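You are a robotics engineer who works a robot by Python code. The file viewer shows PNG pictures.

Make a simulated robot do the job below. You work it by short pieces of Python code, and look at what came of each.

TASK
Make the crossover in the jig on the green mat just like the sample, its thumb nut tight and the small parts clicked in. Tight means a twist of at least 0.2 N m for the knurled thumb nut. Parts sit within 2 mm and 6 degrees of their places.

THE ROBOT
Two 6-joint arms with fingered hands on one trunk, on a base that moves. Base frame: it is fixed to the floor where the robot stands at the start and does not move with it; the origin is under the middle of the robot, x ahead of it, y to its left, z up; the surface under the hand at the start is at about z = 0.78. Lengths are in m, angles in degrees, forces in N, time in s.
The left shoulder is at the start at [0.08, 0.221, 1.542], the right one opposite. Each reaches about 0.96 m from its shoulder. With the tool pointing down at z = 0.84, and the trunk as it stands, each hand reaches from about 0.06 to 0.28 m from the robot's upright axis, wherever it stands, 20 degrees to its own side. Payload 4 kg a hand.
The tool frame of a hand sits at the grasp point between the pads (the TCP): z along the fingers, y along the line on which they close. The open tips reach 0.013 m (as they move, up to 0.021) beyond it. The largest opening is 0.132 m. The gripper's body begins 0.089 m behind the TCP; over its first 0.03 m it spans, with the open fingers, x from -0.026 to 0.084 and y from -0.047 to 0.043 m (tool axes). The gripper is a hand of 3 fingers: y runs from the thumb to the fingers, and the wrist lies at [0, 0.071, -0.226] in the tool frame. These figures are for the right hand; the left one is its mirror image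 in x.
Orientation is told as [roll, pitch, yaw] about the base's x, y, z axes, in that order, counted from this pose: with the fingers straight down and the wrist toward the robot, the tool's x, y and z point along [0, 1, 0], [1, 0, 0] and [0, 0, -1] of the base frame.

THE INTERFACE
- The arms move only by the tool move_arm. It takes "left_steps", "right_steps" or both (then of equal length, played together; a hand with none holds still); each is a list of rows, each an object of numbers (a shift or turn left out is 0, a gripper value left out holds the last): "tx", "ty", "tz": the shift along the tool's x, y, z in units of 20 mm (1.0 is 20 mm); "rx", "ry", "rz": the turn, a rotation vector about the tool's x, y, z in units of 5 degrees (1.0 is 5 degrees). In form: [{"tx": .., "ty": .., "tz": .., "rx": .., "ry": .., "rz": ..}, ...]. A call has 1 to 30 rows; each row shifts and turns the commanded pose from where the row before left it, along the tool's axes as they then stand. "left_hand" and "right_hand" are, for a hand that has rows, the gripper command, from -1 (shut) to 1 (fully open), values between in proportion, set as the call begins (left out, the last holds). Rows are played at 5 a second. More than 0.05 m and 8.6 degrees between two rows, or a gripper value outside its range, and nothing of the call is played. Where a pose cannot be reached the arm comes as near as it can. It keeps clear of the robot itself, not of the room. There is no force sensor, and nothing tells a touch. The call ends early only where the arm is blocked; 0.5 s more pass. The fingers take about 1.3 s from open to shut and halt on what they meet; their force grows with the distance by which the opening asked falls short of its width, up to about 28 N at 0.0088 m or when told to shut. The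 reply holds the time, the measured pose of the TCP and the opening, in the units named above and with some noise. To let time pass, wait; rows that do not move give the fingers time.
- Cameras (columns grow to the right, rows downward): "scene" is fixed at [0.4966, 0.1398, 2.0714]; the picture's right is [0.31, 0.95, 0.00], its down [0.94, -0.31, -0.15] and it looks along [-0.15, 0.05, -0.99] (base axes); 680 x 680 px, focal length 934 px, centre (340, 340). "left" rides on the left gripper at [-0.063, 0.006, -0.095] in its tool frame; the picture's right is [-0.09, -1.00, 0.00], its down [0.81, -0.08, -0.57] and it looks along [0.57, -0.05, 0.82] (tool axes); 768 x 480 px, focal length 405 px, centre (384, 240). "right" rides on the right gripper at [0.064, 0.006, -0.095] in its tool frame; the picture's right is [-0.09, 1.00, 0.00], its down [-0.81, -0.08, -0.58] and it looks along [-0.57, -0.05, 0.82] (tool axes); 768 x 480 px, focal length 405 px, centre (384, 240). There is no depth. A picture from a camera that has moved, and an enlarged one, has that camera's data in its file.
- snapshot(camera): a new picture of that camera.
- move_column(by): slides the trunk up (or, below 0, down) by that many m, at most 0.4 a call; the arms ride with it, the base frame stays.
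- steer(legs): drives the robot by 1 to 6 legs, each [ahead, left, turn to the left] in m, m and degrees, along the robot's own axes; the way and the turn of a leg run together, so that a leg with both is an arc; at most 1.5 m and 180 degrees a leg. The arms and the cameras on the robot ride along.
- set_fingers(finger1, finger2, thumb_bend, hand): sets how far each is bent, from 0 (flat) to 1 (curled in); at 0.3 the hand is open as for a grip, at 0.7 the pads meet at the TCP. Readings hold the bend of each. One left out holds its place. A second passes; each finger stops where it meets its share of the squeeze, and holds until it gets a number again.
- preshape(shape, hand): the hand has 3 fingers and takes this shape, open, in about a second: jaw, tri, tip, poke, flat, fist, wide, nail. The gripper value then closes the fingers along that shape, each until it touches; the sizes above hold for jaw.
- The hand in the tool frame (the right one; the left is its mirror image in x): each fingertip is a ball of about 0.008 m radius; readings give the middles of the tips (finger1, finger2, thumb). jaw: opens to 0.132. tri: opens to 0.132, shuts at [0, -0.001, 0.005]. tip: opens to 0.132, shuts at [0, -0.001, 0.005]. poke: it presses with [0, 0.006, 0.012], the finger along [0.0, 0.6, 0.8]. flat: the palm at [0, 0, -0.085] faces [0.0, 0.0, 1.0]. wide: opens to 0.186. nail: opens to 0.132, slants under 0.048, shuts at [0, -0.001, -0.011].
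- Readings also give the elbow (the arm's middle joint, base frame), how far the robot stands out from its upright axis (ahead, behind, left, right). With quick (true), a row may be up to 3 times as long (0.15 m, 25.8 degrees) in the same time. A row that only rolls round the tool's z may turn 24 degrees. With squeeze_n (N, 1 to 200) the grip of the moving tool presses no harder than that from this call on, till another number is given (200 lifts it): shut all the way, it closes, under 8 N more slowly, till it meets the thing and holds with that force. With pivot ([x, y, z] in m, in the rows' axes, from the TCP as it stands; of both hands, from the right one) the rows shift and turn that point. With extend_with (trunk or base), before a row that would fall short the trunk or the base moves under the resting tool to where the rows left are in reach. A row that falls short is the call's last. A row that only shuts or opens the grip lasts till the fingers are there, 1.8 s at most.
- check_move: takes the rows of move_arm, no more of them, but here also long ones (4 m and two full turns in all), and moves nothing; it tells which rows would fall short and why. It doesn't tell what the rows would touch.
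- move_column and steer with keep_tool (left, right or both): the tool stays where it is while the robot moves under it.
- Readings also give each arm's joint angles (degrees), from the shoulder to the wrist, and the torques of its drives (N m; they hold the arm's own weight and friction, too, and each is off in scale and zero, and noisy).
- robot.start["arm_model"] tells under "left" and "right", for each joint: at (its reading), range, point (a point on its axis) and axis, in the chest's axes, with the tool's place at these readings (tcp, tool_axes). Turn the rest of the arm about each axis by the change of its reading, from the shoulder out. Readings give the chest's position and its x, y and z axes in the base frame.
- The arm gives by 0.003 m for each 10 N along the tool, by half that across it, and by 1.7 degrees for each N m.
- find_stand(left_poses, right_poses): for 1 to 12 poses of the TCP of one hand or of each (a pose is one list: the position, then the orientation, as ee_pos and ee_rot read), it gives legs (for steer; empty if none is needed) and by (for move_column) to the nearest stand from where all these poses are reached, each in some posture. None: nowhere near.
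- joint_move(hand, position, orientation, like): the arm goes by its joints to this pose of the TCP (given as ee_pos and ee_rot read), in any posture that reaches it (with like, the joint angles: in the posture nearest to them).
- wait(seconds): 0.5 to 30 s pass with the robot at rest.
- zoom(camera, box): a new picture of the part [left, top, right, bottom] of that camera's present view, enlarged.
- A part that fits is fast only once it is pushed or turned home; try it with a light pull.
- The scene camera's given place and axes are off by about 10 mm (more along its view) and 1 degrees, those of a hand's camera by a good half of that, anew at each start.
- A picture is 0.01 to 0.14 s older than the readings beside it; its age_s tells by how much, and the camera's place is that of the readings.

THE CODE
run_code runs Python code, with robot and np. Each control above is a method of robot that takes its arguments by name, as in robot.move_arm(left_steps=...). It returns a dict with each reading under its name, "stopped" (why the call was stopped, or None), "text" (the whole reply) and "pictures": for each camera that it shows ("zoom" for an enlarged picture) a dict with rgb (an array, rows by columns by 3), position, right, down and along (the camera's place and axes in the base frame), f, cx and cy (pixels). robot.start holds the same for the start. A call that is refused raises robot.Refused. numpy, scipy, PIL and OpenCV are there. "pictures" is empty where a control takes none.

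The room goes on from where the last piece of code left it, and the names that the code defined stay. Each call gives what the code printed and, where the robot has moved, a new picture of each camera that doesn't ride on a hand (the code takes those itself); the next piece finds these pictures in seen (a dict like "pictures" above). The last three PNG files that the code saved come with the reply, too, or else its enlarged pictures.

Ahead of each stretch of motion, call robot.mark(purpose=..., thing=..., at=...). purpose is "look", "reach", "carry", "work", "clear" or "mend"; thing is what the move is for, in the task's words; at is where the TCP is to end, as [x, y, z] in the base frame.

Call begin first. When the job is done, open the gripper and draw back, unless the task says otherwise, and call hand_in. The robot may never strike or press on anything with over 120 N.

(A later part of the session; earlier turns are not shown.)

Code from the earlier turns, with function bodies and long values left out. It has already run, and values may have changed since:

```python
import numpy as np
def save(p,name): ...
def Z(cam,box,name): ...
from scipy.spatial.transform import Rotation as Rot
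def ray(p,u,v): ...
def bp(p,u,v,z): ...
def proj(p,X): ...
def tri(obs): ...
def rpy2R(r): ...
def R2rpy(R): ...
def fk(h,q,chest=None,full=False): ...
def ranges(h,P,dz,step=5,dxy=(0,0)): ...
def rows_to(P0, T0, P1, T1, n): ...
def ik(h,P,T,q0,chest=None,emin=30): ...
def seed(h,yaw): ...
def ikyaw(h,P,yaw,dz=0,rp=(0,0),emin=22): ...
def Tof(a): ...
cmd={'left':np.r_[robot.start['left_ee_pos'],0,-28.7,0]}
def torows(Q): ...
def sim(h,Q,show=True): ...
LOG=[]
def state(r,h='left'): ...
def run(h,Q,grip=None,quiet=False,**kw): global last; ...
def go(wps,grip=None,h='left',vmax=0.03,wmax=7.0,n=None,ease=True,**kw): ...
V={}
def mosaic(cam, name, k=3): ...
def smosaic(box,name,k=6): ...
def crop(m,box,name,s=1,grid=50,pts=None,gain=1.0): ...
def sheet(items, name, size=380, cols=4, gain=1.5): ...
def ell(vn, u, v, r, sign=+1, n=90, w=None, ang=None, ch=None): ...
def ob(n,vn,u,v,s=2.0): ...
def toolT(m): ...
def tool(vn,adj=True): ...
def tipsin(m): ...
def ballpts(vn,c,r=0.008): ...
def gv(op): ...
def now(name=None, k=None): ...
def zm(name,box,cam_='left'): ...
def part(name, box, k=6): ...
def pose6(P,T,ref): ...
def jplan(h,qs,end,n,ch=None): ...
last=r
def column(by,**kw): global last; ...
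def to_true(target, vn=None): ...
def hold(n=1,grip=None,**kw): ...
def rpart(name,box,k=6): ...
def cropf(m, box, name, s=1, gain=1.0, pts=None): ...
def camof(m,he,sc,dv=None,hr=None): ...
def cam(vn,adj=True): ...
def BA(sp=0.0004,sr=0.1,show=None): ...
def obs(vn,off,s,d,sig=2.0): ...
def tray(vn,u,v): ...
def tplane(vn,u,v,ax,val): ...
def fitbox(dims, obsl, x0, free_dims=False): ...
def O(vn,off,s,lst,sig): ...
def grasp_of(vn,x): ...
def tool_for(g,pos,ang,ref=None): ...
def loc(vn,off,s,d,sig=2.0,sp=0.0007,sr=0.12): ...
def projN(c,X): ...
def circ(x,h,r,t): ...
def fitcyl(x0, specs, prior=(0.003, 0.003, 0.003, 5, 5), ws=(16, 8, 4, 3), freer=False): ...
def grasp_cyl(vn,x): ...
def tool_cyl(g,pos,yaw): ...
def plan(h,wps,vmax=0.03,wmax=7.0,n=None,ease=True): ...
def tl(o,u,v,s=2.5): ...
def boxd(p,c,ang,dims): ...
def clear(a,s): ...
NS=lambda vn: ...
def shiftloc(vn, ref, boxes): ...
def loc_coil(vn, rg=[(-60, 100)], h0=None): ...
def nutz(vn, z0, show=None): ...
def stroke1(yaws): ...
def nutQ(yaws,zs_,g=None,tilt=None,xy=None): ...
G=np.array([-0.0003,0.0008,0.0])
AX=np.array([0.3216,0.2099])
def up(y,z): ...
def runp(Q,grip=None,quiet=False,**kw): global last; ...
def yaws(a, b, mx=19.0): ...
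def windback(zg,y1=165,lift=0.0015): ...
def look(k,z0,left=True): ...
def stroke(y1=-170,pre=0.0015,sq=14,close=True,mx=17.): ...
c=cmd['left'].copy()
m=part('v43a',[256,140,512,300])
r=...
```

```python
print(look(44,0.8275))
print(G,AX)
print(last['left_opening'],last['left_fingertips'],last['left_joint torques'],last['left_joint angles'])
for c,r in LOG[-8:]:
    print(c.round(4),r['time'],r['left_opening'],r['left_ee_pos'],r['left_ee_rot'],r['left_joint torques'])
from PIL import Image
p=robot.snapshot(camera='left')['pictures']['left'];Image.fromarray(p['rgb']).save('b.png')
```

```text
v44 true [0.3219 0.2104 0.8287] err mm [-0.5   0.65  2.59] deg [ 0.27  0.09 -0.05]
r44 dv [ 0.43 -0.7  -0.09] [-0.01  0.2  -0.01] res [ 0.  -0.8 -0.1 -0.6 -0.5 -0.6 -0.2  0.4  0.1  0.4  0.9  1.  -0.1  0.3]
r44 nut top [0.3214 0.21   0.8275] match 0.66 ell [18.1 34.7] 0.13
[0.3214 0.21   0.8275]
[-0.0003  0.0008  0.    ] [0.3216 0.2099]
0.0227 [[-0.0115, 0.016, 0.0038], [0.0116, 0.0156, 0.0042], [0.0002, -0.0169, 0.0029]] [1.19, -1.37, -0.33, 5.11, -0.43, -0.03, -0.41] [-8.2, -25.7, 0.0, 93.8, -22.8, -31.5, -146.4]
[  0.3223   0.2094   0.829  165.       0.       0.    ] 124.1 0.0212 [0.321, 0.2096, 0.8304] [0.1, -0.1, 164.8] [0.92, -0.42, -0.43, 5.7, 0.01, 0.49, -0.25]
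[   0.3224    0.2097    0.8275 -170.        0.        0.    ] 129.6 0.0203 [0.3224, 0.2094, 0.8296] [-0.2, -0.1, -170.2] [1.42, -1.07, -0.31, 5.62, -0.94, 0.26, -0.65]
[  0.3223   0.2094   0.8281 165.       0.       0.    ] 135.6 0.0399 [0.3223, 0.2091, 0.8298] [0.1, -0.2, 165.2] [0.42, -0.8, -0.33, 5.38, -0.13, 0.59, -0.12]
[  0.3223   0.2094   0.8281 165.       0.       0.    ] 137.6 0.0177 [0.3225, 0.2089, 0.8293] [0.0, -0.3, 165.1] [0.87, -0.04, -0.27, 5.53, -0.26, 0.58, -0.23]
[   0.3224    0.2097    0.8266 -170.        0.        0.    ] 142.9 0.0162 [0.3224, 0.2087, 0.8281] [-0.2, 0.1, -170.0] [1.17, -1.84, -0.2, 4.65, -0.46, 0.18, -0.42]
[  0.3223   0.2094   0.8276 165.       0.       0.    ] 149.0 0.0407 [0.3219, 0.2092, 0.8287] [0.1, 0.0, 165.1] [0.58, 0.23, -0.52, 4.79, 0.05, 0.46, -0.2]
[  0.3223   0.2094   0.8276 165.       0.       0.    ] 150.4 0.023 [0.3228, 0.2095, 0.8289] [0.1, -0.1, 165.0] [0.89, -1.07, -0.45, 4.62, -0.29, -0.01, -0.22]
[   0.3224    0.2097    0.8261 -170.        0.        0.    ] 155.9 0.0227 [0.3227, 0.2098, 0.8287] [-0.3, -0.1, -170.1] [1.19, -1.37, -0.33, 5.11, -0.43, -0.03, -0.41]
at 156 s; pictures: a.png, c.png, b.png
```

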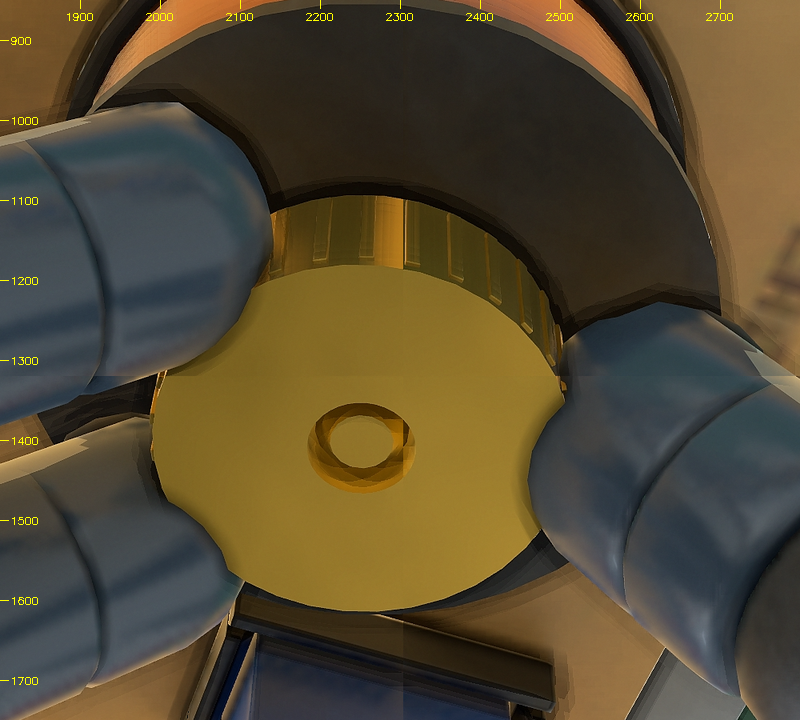

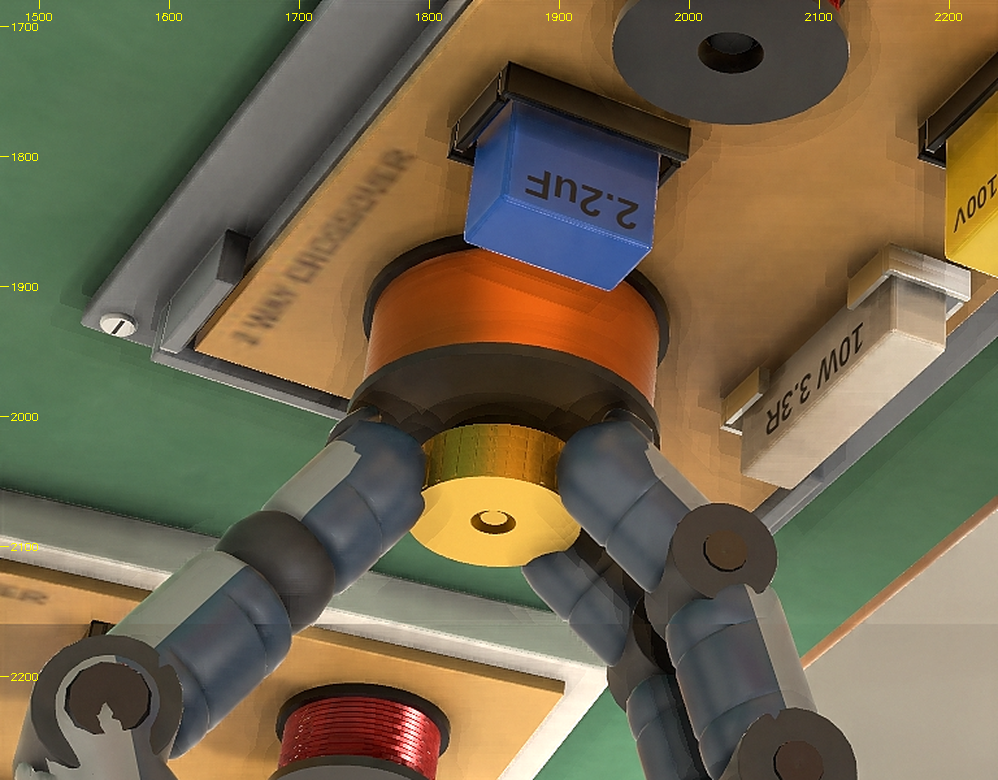

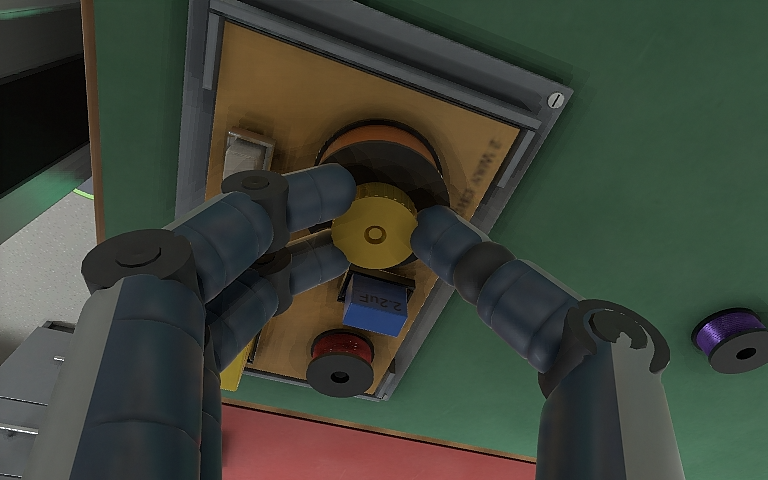

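```python
r=robot.snapshot(camera='left');print([k for k in r]);print(r['text'][:1500])
```

```text
['stopped', 'text', 'taken', 'pictures']
taken
at 156 s; pictures: none, as the robot has not moved
```

```python
def perr(n=8):
    E=[];c=cmd['left']
    for i in range(n):
        p=dict(robot.snapshot(camera='left')['pictures']['left']);p['cam']='left';P,T=toolT(p)
        E.append(np.r_[(P-c[:3])*1000,np.degrees(Rot.from_matrix(T@Tof(c[3:]).T).as_rotvec())])
    E=np.array(E);print('err',E.mean(0).round(3),'sd',E.std(0).round(3));return E.mean(0)
perr()
for c,r in LOG[-30:]:
    if abs(c[4])<1e-6: print(c.round(4),r['time'],r['left_opening'],r['left_ee_rot'],r['left_joint angles'],r['left_joint torques'])
```

```text
err [-0.5    0.654  2.589  0.266  0.091 -0.045] sd [0. 0. 0. 0. 0. 0.]
[  0.3223   0.2094   0.8302 165.       0.       0.    ] 121.7 0.0407 [0.1, 0.0, 164.9] [2.3, -26.1, 0.0, 94.7, 21.6, -31.7, 148.0] [0.34, 0.07, -0.21, 5.19, -0.05, 0.51, -0.22]
[  0.3223   0.2094   0.829  165.       0.       0.    ] 122.3 0.0407 [0.1, 0.0, 164.8] [2.5, -26.1, 0.0, 94.5, 21.9, -31.6, 147.5] [0.87, -1.0, -0.25, 4.94, 0.1, 0.61, -0.24]
[  0.3223   0.2094   0.829  165.       0.       0.    ] 124.1 0.0212 [0.1, -0.1, 164.8] [2.5, -26.1, 0.0, 94.4, 22.0, -31.6, 147.5] [0.92, -0.42, -0.43, 5.7, 0.01, 0.49, -0.25]
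[   0.3224    0.2097    0.8275 -170.        0.        0.    ] 129.6 0.0203 [-0.2, -0.1, -170.2] [-7.8, -25.9, 0.0, 94.1, -22.1, -31.6, -147.3] [1.42, -1.07, -0.31, 5.62, -0.94, 0.26, -0.65]
[  0.3223   0.2094   0.8281 165.       0.       0.    ] 135.6 0.0399 [0.1, -0.2, 165.2] [2.2, -25.9, 0.0, 94.1, 21.2, -31.4, 148.5] [0.42, -0.8, -0.33, 5.38, -0.13, 0.59, -0.12]
[  0.3223   0.2094   0.8281 165.       0.       0.    ] 137.6 0.0177 [0.0, -0.3, 165.1] [2.1, -25.8, 0.0, 94.0, 21.1, -31.4, 148.6] [0.87, -0.04, -0.27, 5.53, -0.26, 0.58, -0.23]
[   0.3224    0.2097    0.8266 -170.        0.        0.    ] 142.9 0.0162 [-0.2, 0.1, -170.0] [-8.2, -25.8, 0.0, 93.8, -22.7, -31.5, -146.4] [1.17, -1.84, -0.2, 4.65, -0.46, 0.18, -0.42]
[  0.3223   0.2094   0.8276 165.       0.       0.    ] 149.0 0.0407 [0.1, 0.0, 165.1] [2.1, -25.9, 0.0, 93.9, 21.3, -31.0, 148.3] [0.58, 0.23, -0.52, 4.79, 0.05, 0.46, -0.2]
[  0.3223   0.2094   0.8276 165.       0.       0.    ] 150.4 0.023 [0.1, -0.1, 165.0] [2.1, -25.8, 0.0, 93.8, 21.5, -31.1, 148.1] [0.89, -1.07, -0.45, 4.62, -0.29, -0.01, -0.22]
[   0.3224    0.2097    0.8261 -170.        0.        0.    ] 155.9 0.0227 [-0.3, -0.1, -170.1] [-8.2, -25.7, 0.0, 93.8, -22.8, -31.5, -146.4] [1.19, -1.37, -0.33, 5.11, -0.43, -0.03, -0.41]
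at 156 s; pictures: none, as the robot has not moved
```

```python
robot.mark(purpose='work',thing='thumb nut',at=[0.3216,0.2099,0.827])
r=windback(0.8270,y1=150)
perr(1)
c=cmd['left'].copy()
r=runp([c,c],grip=-1,squeeze_n=22);perr(1)
m=part('k0',[256,140,512,300]);crop(m,[1800,850,2800,1750],'b.png',0.8,100,gain=1.3)
z=c[2]-0.0008
r=runp([c,up(145,z)]+[up(y,z) for y in yaws(145,20,17.)]);perr(1)
print(look(45,0.8272))
```

```text
t 161.9 stop None pos [0.322  0.2088 0.8292] rot [-0.1, 0.0, 150.1] err mm [-0.1 -0.4  2.2] deg [ 0.09 -0.05  0.1 ]
  open 0.0396 tips [[-0.0121, 0.0281, 0.0057], [0.0123, 0.027, 0.0051], [0.0, -0.0295, 0.0039]] bend [0.58, 0.58, 0.58]
  q [7.2, -24.9, 0.0, 93.4, 36.3, -40.6, 120.7] tau [0.37, -0.59, -0.33, 5.54, 0.11, 0.33, -0.19] chest [0.0009, -0.0006, 1.5715] R [0.4162, -0.1326, 0.9906]
err [-1.865  1.934  0.696  0.143  0.086  0.147] sd [0. 0. 0. 0. 0. 0.]
t 163.5 stop None pos [0.3214 0.2081 0.8282] rot [-0.1, -0.1, 150.1] err mm [-0.7 -1.1  1.2] deg [0.14 0.04 0.1 ]
  open 0.0184 tips [[-0.012, 0.015, 0.0052], [0.012, 0.0153, 0.0049], [0.0001, -0.0175, 0.0025]] bend [0.66, 0.66, 0.64]
  q [7.1, -24.9, 0.0, 93.3, 36.2, -40.6, 120.9] tau [1.25, -0.58, -0.3, 5.68, -0.05, 0.05, -0.22] chest [0.0021, -0.0004, 1.5717] R [0.4168, -0.1327, 0.9904]
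err [-0.702  0.819  0.288  0.158  0.101  0.232] sd [0. 0. 0. 0. 0. 0.]
k0 true [0.3214 0.2101 0.8273] err mm [-0.7   0.82  0.29] deg [0.16 0.1  0.23]
t 166.1 stop None pos [0.3194 0.2097 0.8279] rot [0.2, 0.0, 20.4] err mm [-1.3 -0.2  1.7] deg [0.19 0.07 0.4 ]
  open 0.0184 tips [[-0.012, 0.015, 0.0052], [0.0114, 0.0142, 0.005], [0.0001, -0.0175, 0.0025]] bend [0.66, 0.66, 0.64]
  q [2.4, -7.0, 0.0, 79.2, 12.0, -110.3, 18.2] tau [0.49, 6.28, -0.25, 4.24, -0.06, -0.24, -0.36] chest [0.0017, -0.0003, 1.5718] R [0.4164, -0.1326, 0.9906]
err [-0.409  0.376  0.781  0.058  0.048  0.414] sd [0. 0. 0. 0. 0. 0.]
v45 true [0.3203 0.2103 0.827 ] err mm [-0.41  0.38  0.78] deg [0.06 0.05 0.41]
r45 dv [ 0.13 -0.69  0.24] [0.   0.   0.14] res [-0.  -0.6 -0.8  0.7 -0.  -0.5  0.2 -0.1  0.2 -0.1  0.2  0.6  0.3 -0.1]
r45 nut top [0.3214 0.21   0.8271] match 0.61 ell [18.  34.7] 0.08
[0.3214 0.21   0.8271]
at 166 s; pictures: scene, b.png, a.png, c.png
```

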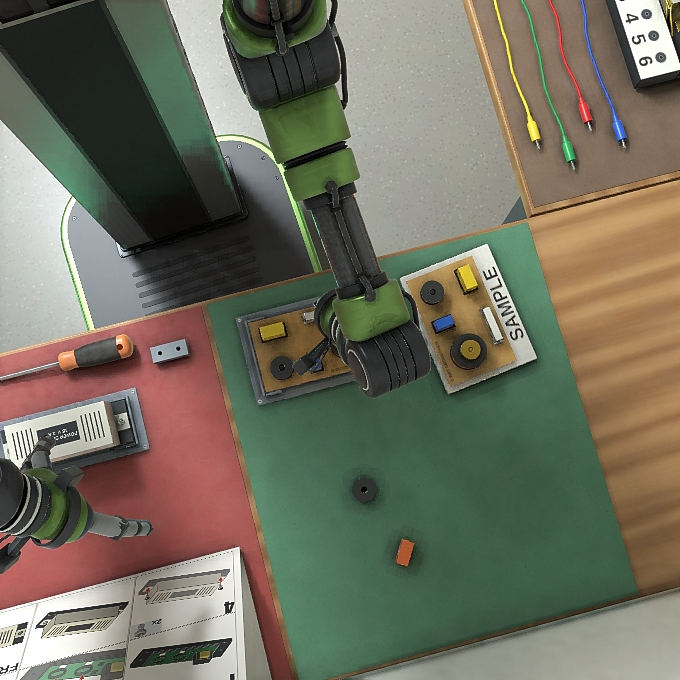

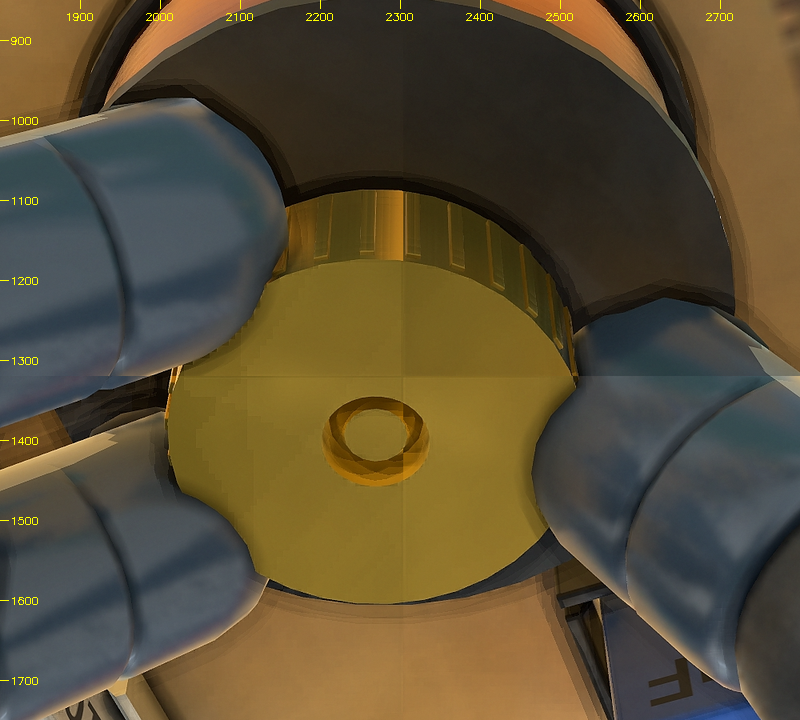

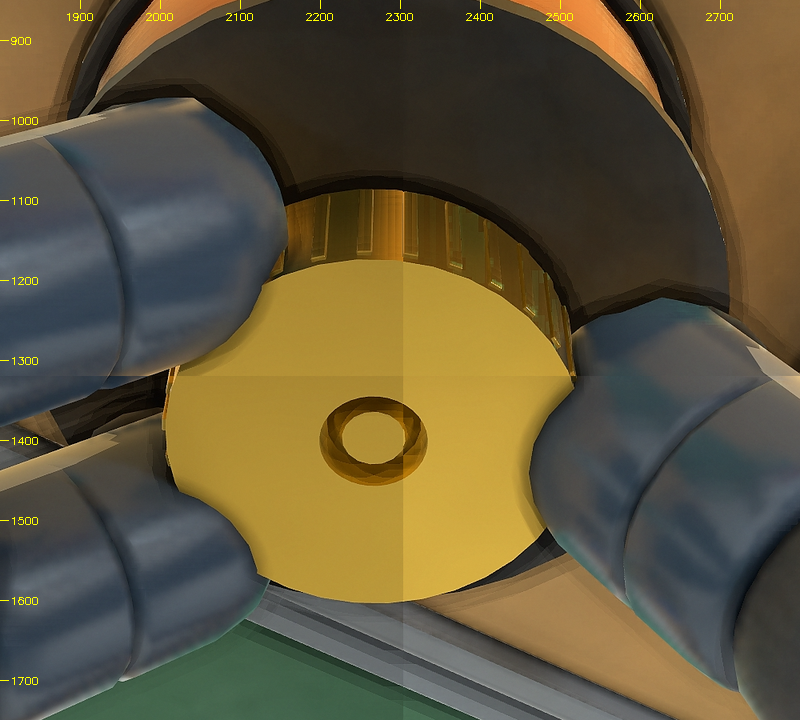

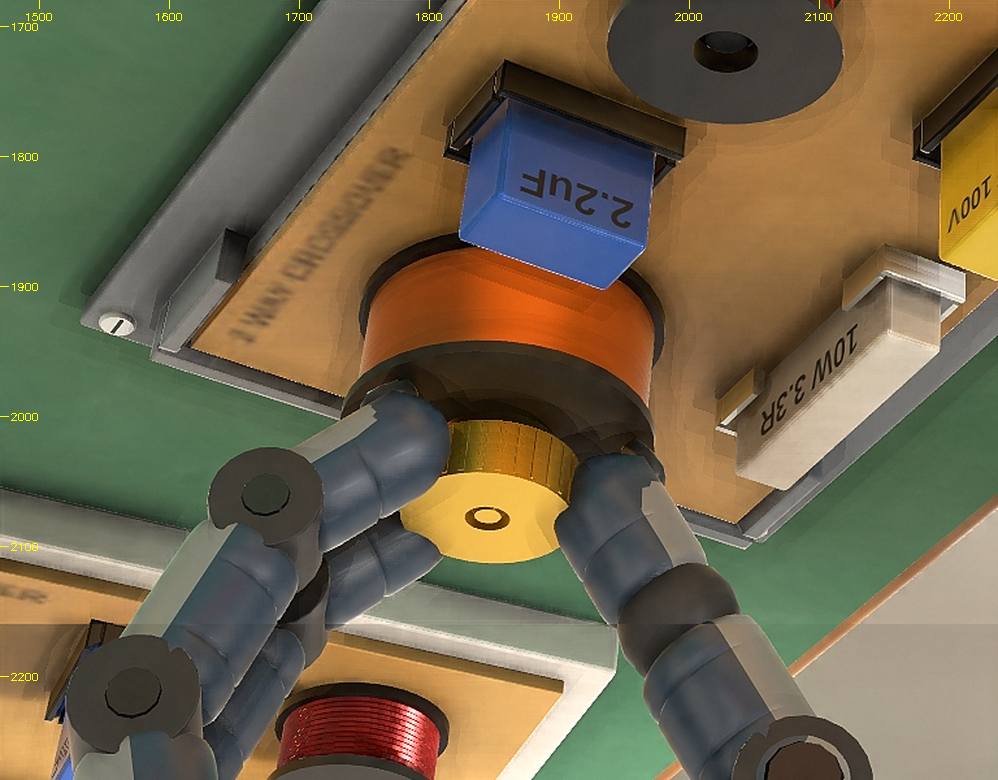

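```python
def seg(y1,k,mx=12.,dz=0.):
    c=cmd['left'].copy();z=c[2]+dz
    r=runp([c]+[up(y,z) for y in yaws(c[3],y1,mx)]);perr(1)
    look(k,0.8270);return r
r=seg(-35,46)
```

```text
t 167.7 stop None pos [0.3217 0.2103 0.8275] rot [0.0, 0.0, -34.8] err mm [ 0.6 -0.3  1.3] deg [0.  0.  0.2]
  open 0.0184 tips [[-0.012, 0.015, 0.0052], [0.0114, 0.0142, 0.005], [0.0001, -0.0175, 0.0025]] bend [0.66, 0.66, 0.64]
  q [-9.7, -7.5, 0.0, 79.7, -16.8, -108.6, -25.3] tau [0.1, 4.14, -0.28, 4.05, 0.01, -0.71, -0.52] chest [0.0019, 0.0001, 1.5718] R [0.4167, -0.1324, 0.9905]
err [-1.706  0.35   2.087 -0.055  0.11   0.185] sd [0. 0. 0. 0. 0. 0.]
v46 true [0.3194 0.211  0.8283] err mm [-1.71  0.35  2.09] deg [-0.05  0.11  0.19]
r46 dv [ 0.14 -0.37  0.4 ] [ 0.03 -0.02  0.25] res [-0.1 -0.5 -0.9  0.7 -0.2 -0.1  0.8 -0.   0.2  0.2  0.7  0.1 -0.3 -0.4]
r46 nut top [0.3162 0.2081 0.8326] match 0.4 ell [17.4 36.4] 0.52
at 168 s; pictures: scene, a.png, c.png
```

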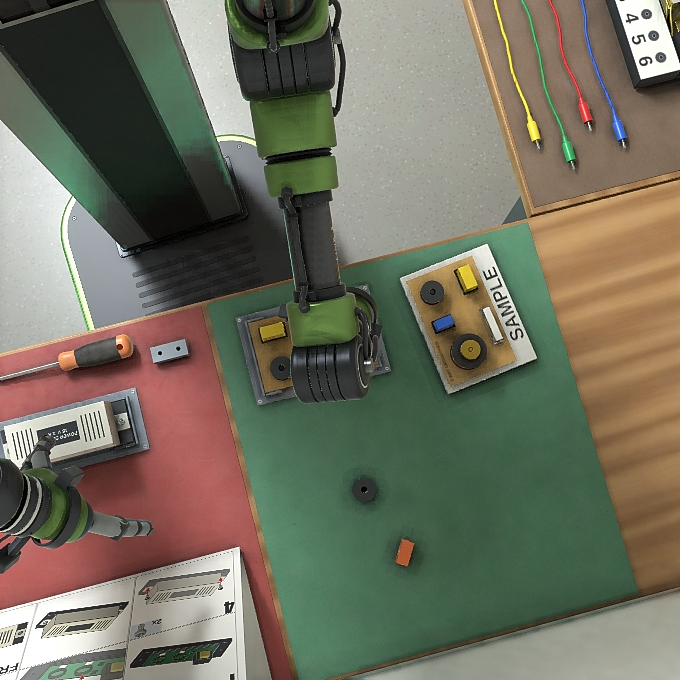

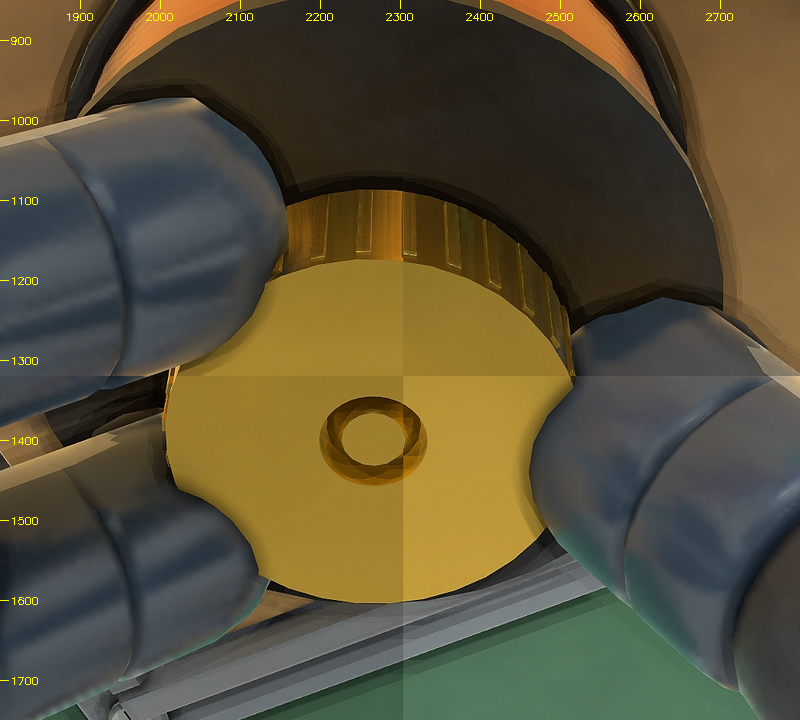

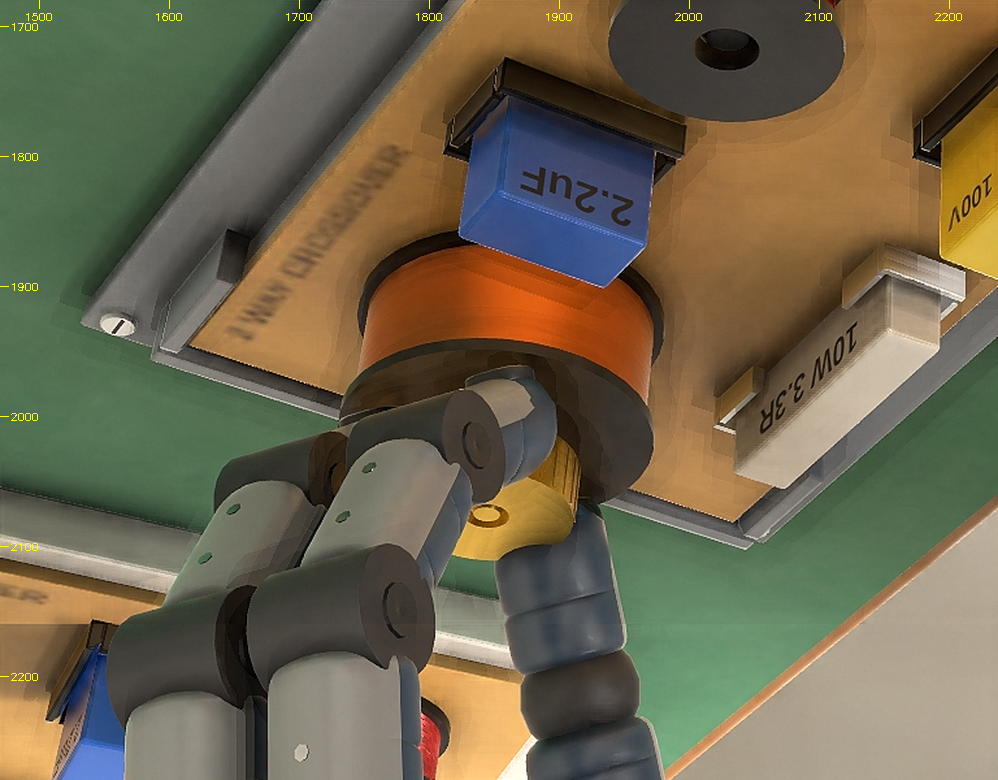

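```python
r=seg(-85,47)
```

```text
t 169.2 stop None pos [0.3224 0.2107 0.8273] rot [-0.2, 0.1, -84.9] err mm [ 0.6 -0.   1.1] deg [0.08 0.21 0.1 ]
  open 0.0184 tips [[-0.012, 0.015, 0.0052], [0.0114, 0.0142, 0.005], [0.0001, -0.0175, 0.0025]] bend [0.66, 0.66, 0.64]
  q [-18.2, -13.6, 0.0, 85.1, -36.3, -90.0, -60.7] tau [0.15, 2.09, -0.19, 4.37, -0.08, -0.42, -0.48] chest [0.0018, -0.0003, 1.5718] R [0.4166, -0.1327, 0.9905]
err [0.641 0.593 1.83  0.141 0.273 0.156] sd [0. 0. 0. 0. 0. 0.]
v47 true [0.3225 0.2113 0.828 ] err mm [0.64 0.59 1.83] deg [0.14 0.27 0.16]
r47 dv [ 0.36 -0.18  0.33] [ 0.05 -0.04  0.24] res [-0.4  0.4 -0.1 -0.3 -0.8  0.1  1.   0.1  0.3  0.3  1.  -0.1 -0.9 -0.5]
r47 nut top [0.3246 0.211  0.8345] match 0.3 ell [23.1 47. ] 0.82
at 169 s; pictures: scene, a.png, c.png
```

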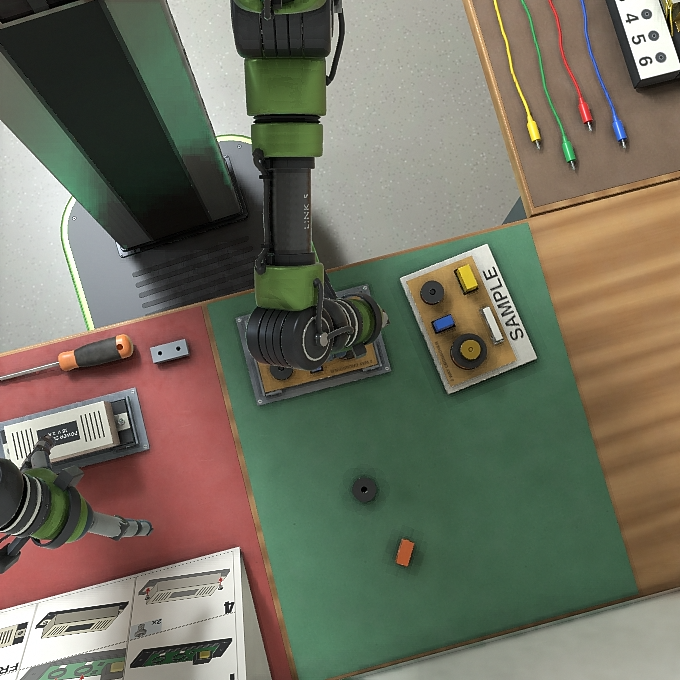

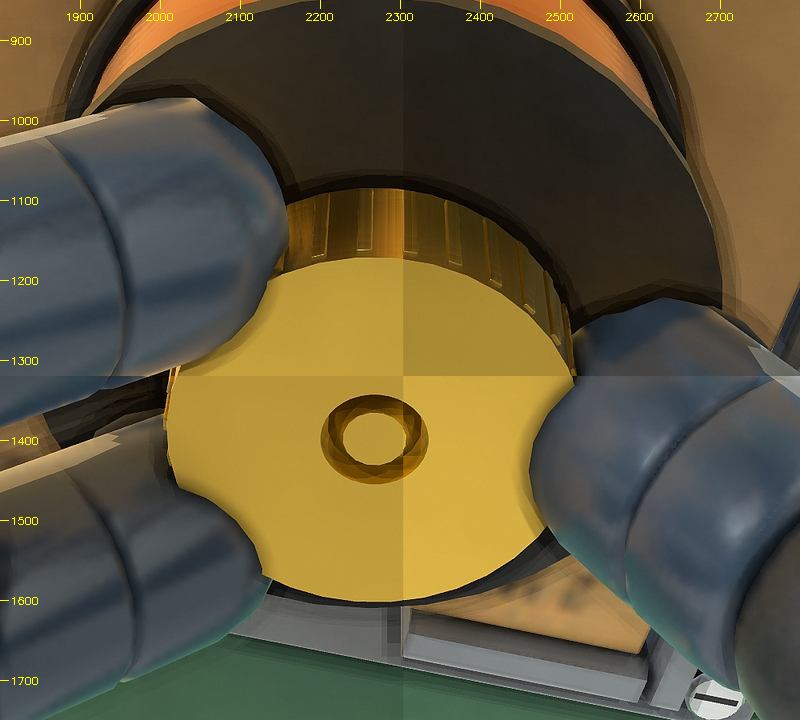

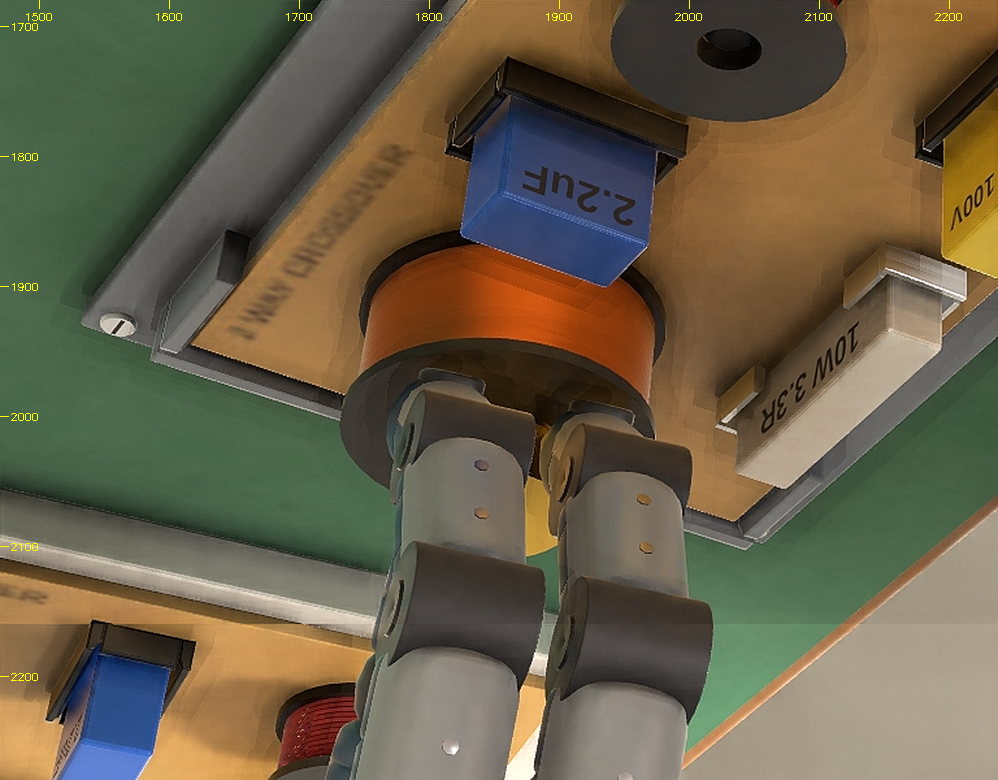

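```python
r=seg(-130,48)
```

```text
t 170.8 stop None pos [0.323  0.2109 0.8271] rot [-0.2, -0.3, -130.0] err mm [0.7 0.6 0.9] deg [-0.1   0.35 -0.  ]
  open 0.0183 tips [[-0.012, 0.015, 0.0052], [0.0114, 0.0142, 0.005], [0.0001, -0.0175, 0.0025]] bend [0.66, 0.66, 0.64]
  q [-18.0, -21.1, 0.0, 90.9, -42.9, -61.0, -93.2] tau [1.06, 1.15, -0.37, 6.07, -0.82, 0.05, -0.31] chest [0.0022, -0.0006, 1.5706] R [0.4164, -0.1326, 0.9906]
err [-0.459  1.371  1.73   0.008  0.401  0.277] sd [0. 0. 0. 0. 0. 0.]
v48 true [0.3219 0.2117 0.8279] err mm [-0.46  1.37  1.73] deg [0.01 0.4  0.28]
r48 dv [ 0.29 -0.52  0.44] [ 0.03 -0.04  0.23] res [-0.4  0.1 -0.7  0.4 -0.4 -0.7  0.3 -0.1  0.4 -0.   0.8  0.3  0.1  0. ]
r48 nut top [0.3214 0.21   0.8267] match 0.59 ell [18.  34.7] 0.06
at 171 s; pictures: scene, a.png, c.png
```

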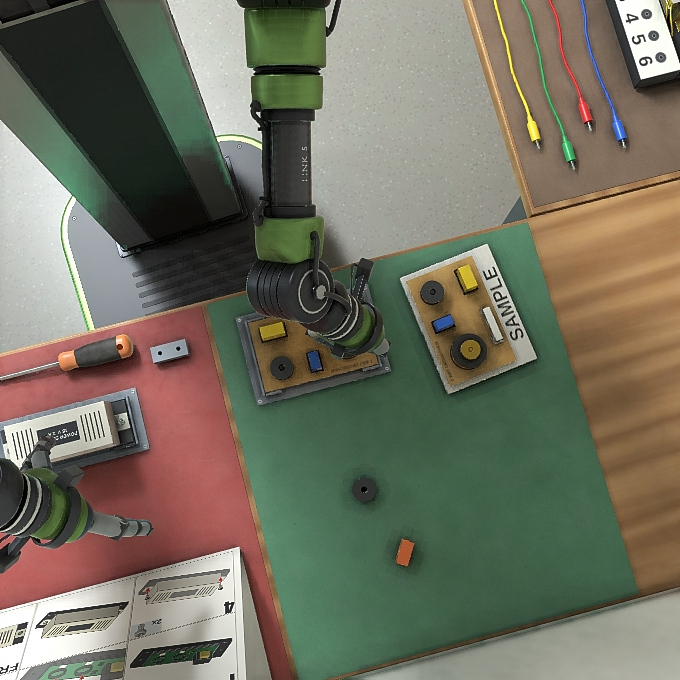

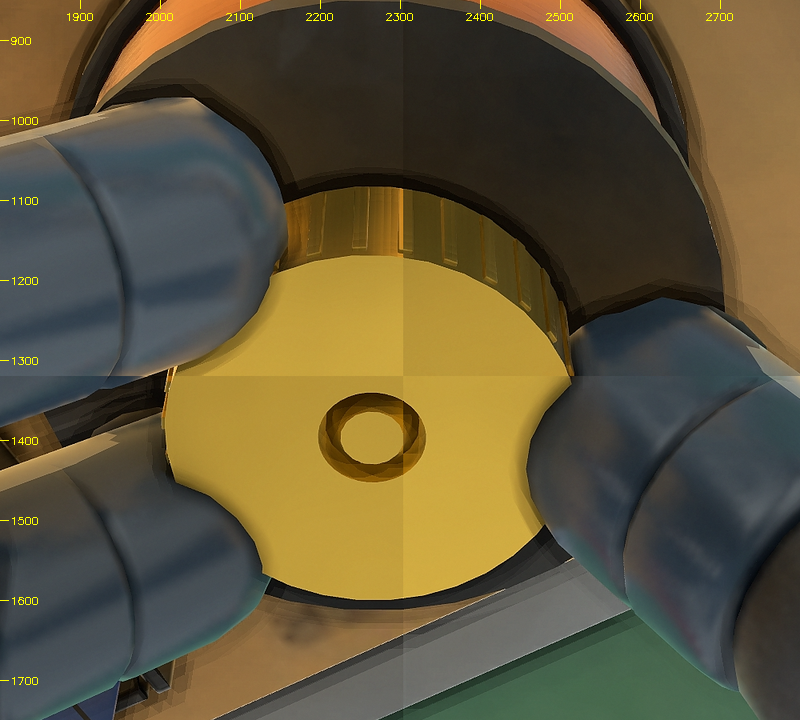

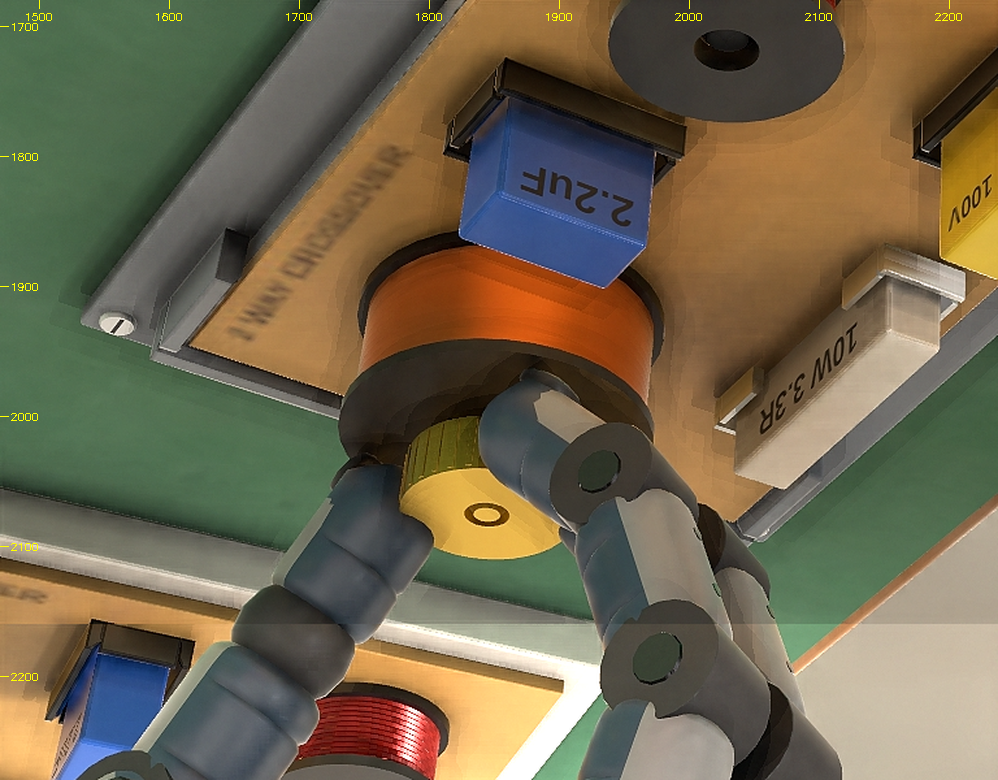

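```python
r=seg(-170,49)
```

```text
t 172.6 stop None pos [0.323  0.2101 0.8274] rot [0.0, -0.3, -169.6] err mm [0.6 0.4 1.2] deg [-0.05  0.3   0.4 ]
  open 0.0183 tips [[-0.012, 0.015, 0.0052], [0.0114, 0.0142, 0.005], [0.0001, -0.0175, 0.0025]] bend [0.66, 0.66, 0.64]
  q [-7.9, -25.7, 0.0, 93.7, -22.7, -31.7, -146.2] tau [0.64, -0.18, -0.33, 5.6, -0.46, 0.17, -0.49] chest [0.0023, -0.0006, 1.5706] R [0.4165, -0.1326, 0.9906]
err [-0.216  0.228  1.485  0.037  0.258  0.477] sd [0. 0. 0. 0. 0. 0.]
v49 true [0.3222 0.21   0.8277] err mm [-0.22  0.23  1.49] deg [0.04 0.26 0.48]
r49 dv [-0.04 -0.41 -0.04] [0.03 0.05 0.08] res [-0.2  0.   0.2 -0.3 -0.1 -0.1 -0.7 -0.3  0.2  0.   0.5  0.7  0.2 -0.1]
r49 nut top [0.3214 0.21   0.8265] match 0.61 ell [18.  34.8] 0.07
at 173 s; pictures: scene, a.png, c.png
```

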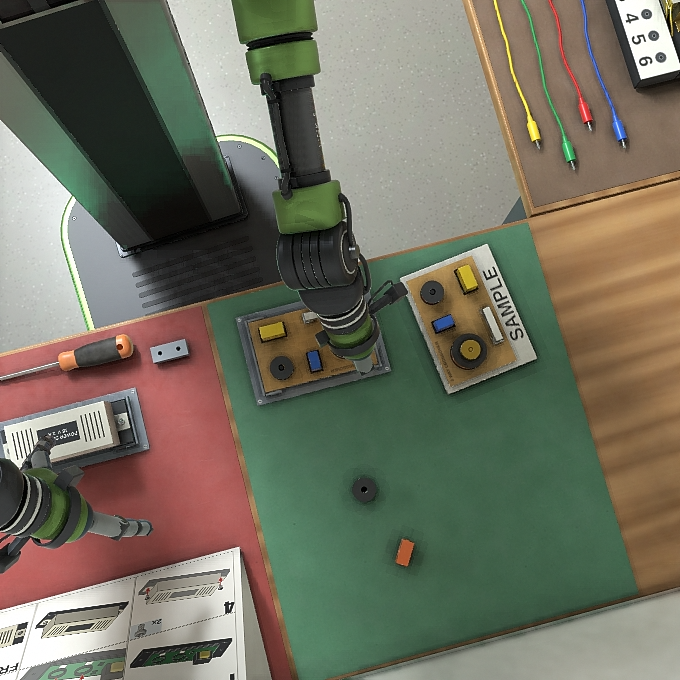

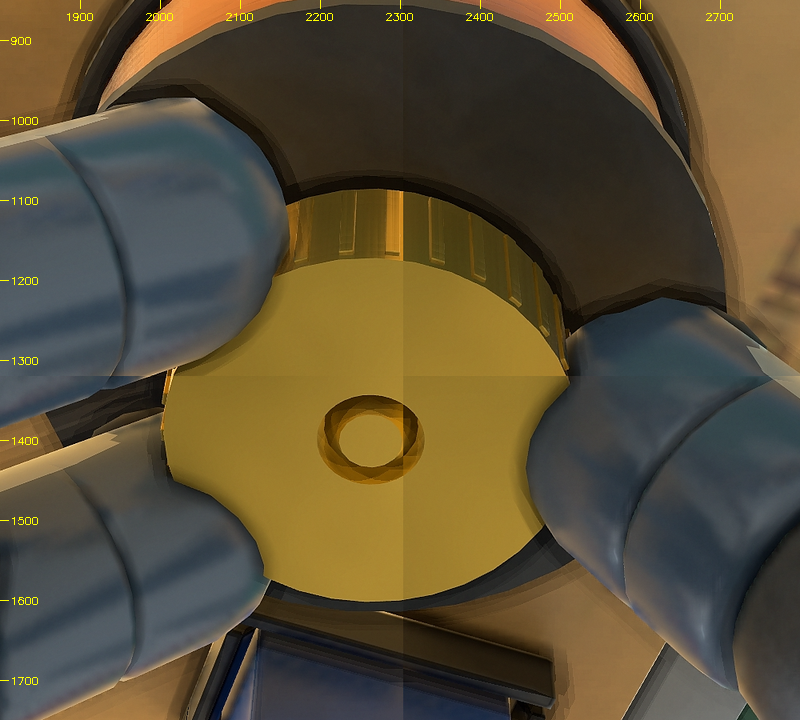

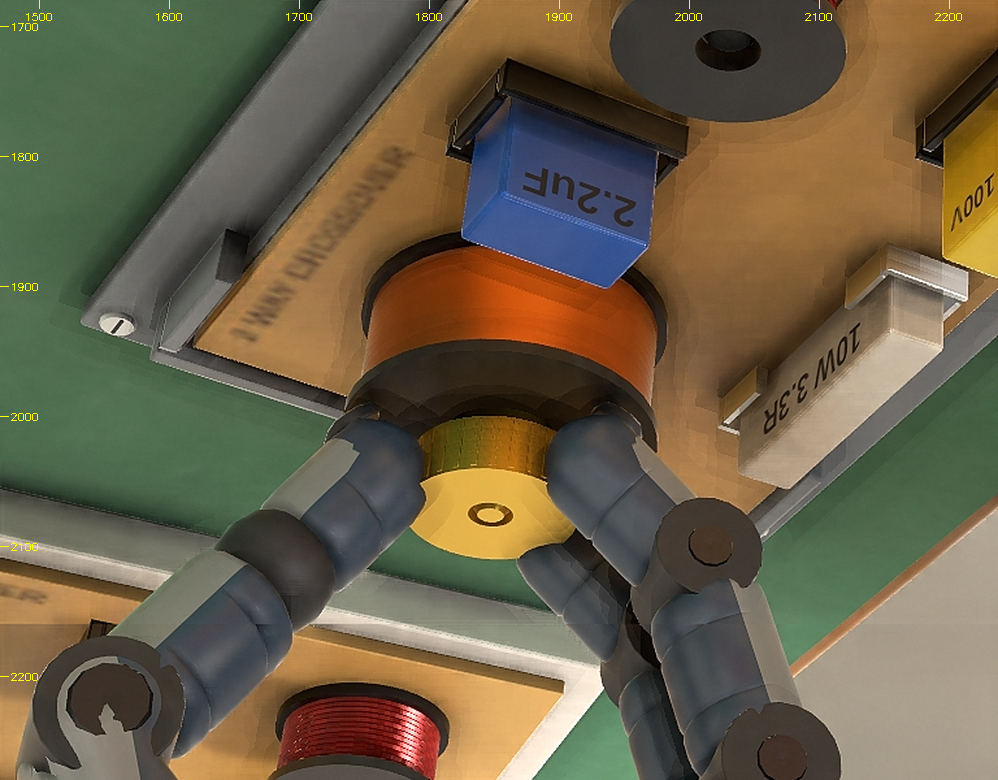

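```python
def full(name):
    return part(name,[0,0,768,480],k=3)
full('h0')
c=cmd['left'].copy()
r=runp([c,c],grip=gv(0.038));perr(1)
full('h1')
Image.fromarray(V['h0']['rgb']).resize((1152,720)).save('a.png');Image.fromarray(V['h1']['rgb']).resize((1152,720)).save('b.png')
```

```text
h0 true [0.3222 0.21   0.8277] err mm [-0.22  0.23  1.49] deg [0.04 0.26 0.48]
t 173.8 stop None pos [0.322  0.2092 0.8283] rot [-0.1, -0.1, -169.8] err mm [-0.4 -0.5  2.1] deg [0.08 0.12 0.2 ]
  open 0.0388 tips [[-0.0116, 0.0268, 0.0052], [0.0126, 0.0271, 0.0047], [-0.0001, -0.0285, 0.0039]] bend [0.59, 0.58, 0.58]
  q [-7.9, -25.8, 0.0, 93.9, -22.6, -31.7, -146.5] tau [0.61, -0.41, -0.2, 5.29, -0.34, 0.47, -0.2] chest [0.0019, -0.0006, 1.5706] R [0.4162, -0.1326, 0.9906]
err [-0.085  0.083  1.708  0.147  0.117  0.383] sd [0. 0. 0. 0. 0. 0.]
h1 true [0.3224 0.2098 0.8279] err mm [-0.08  0.08  1.71] deg [0.15 0.12 0.38]
at 174 s; pictures: scene, a.png, b.png
```

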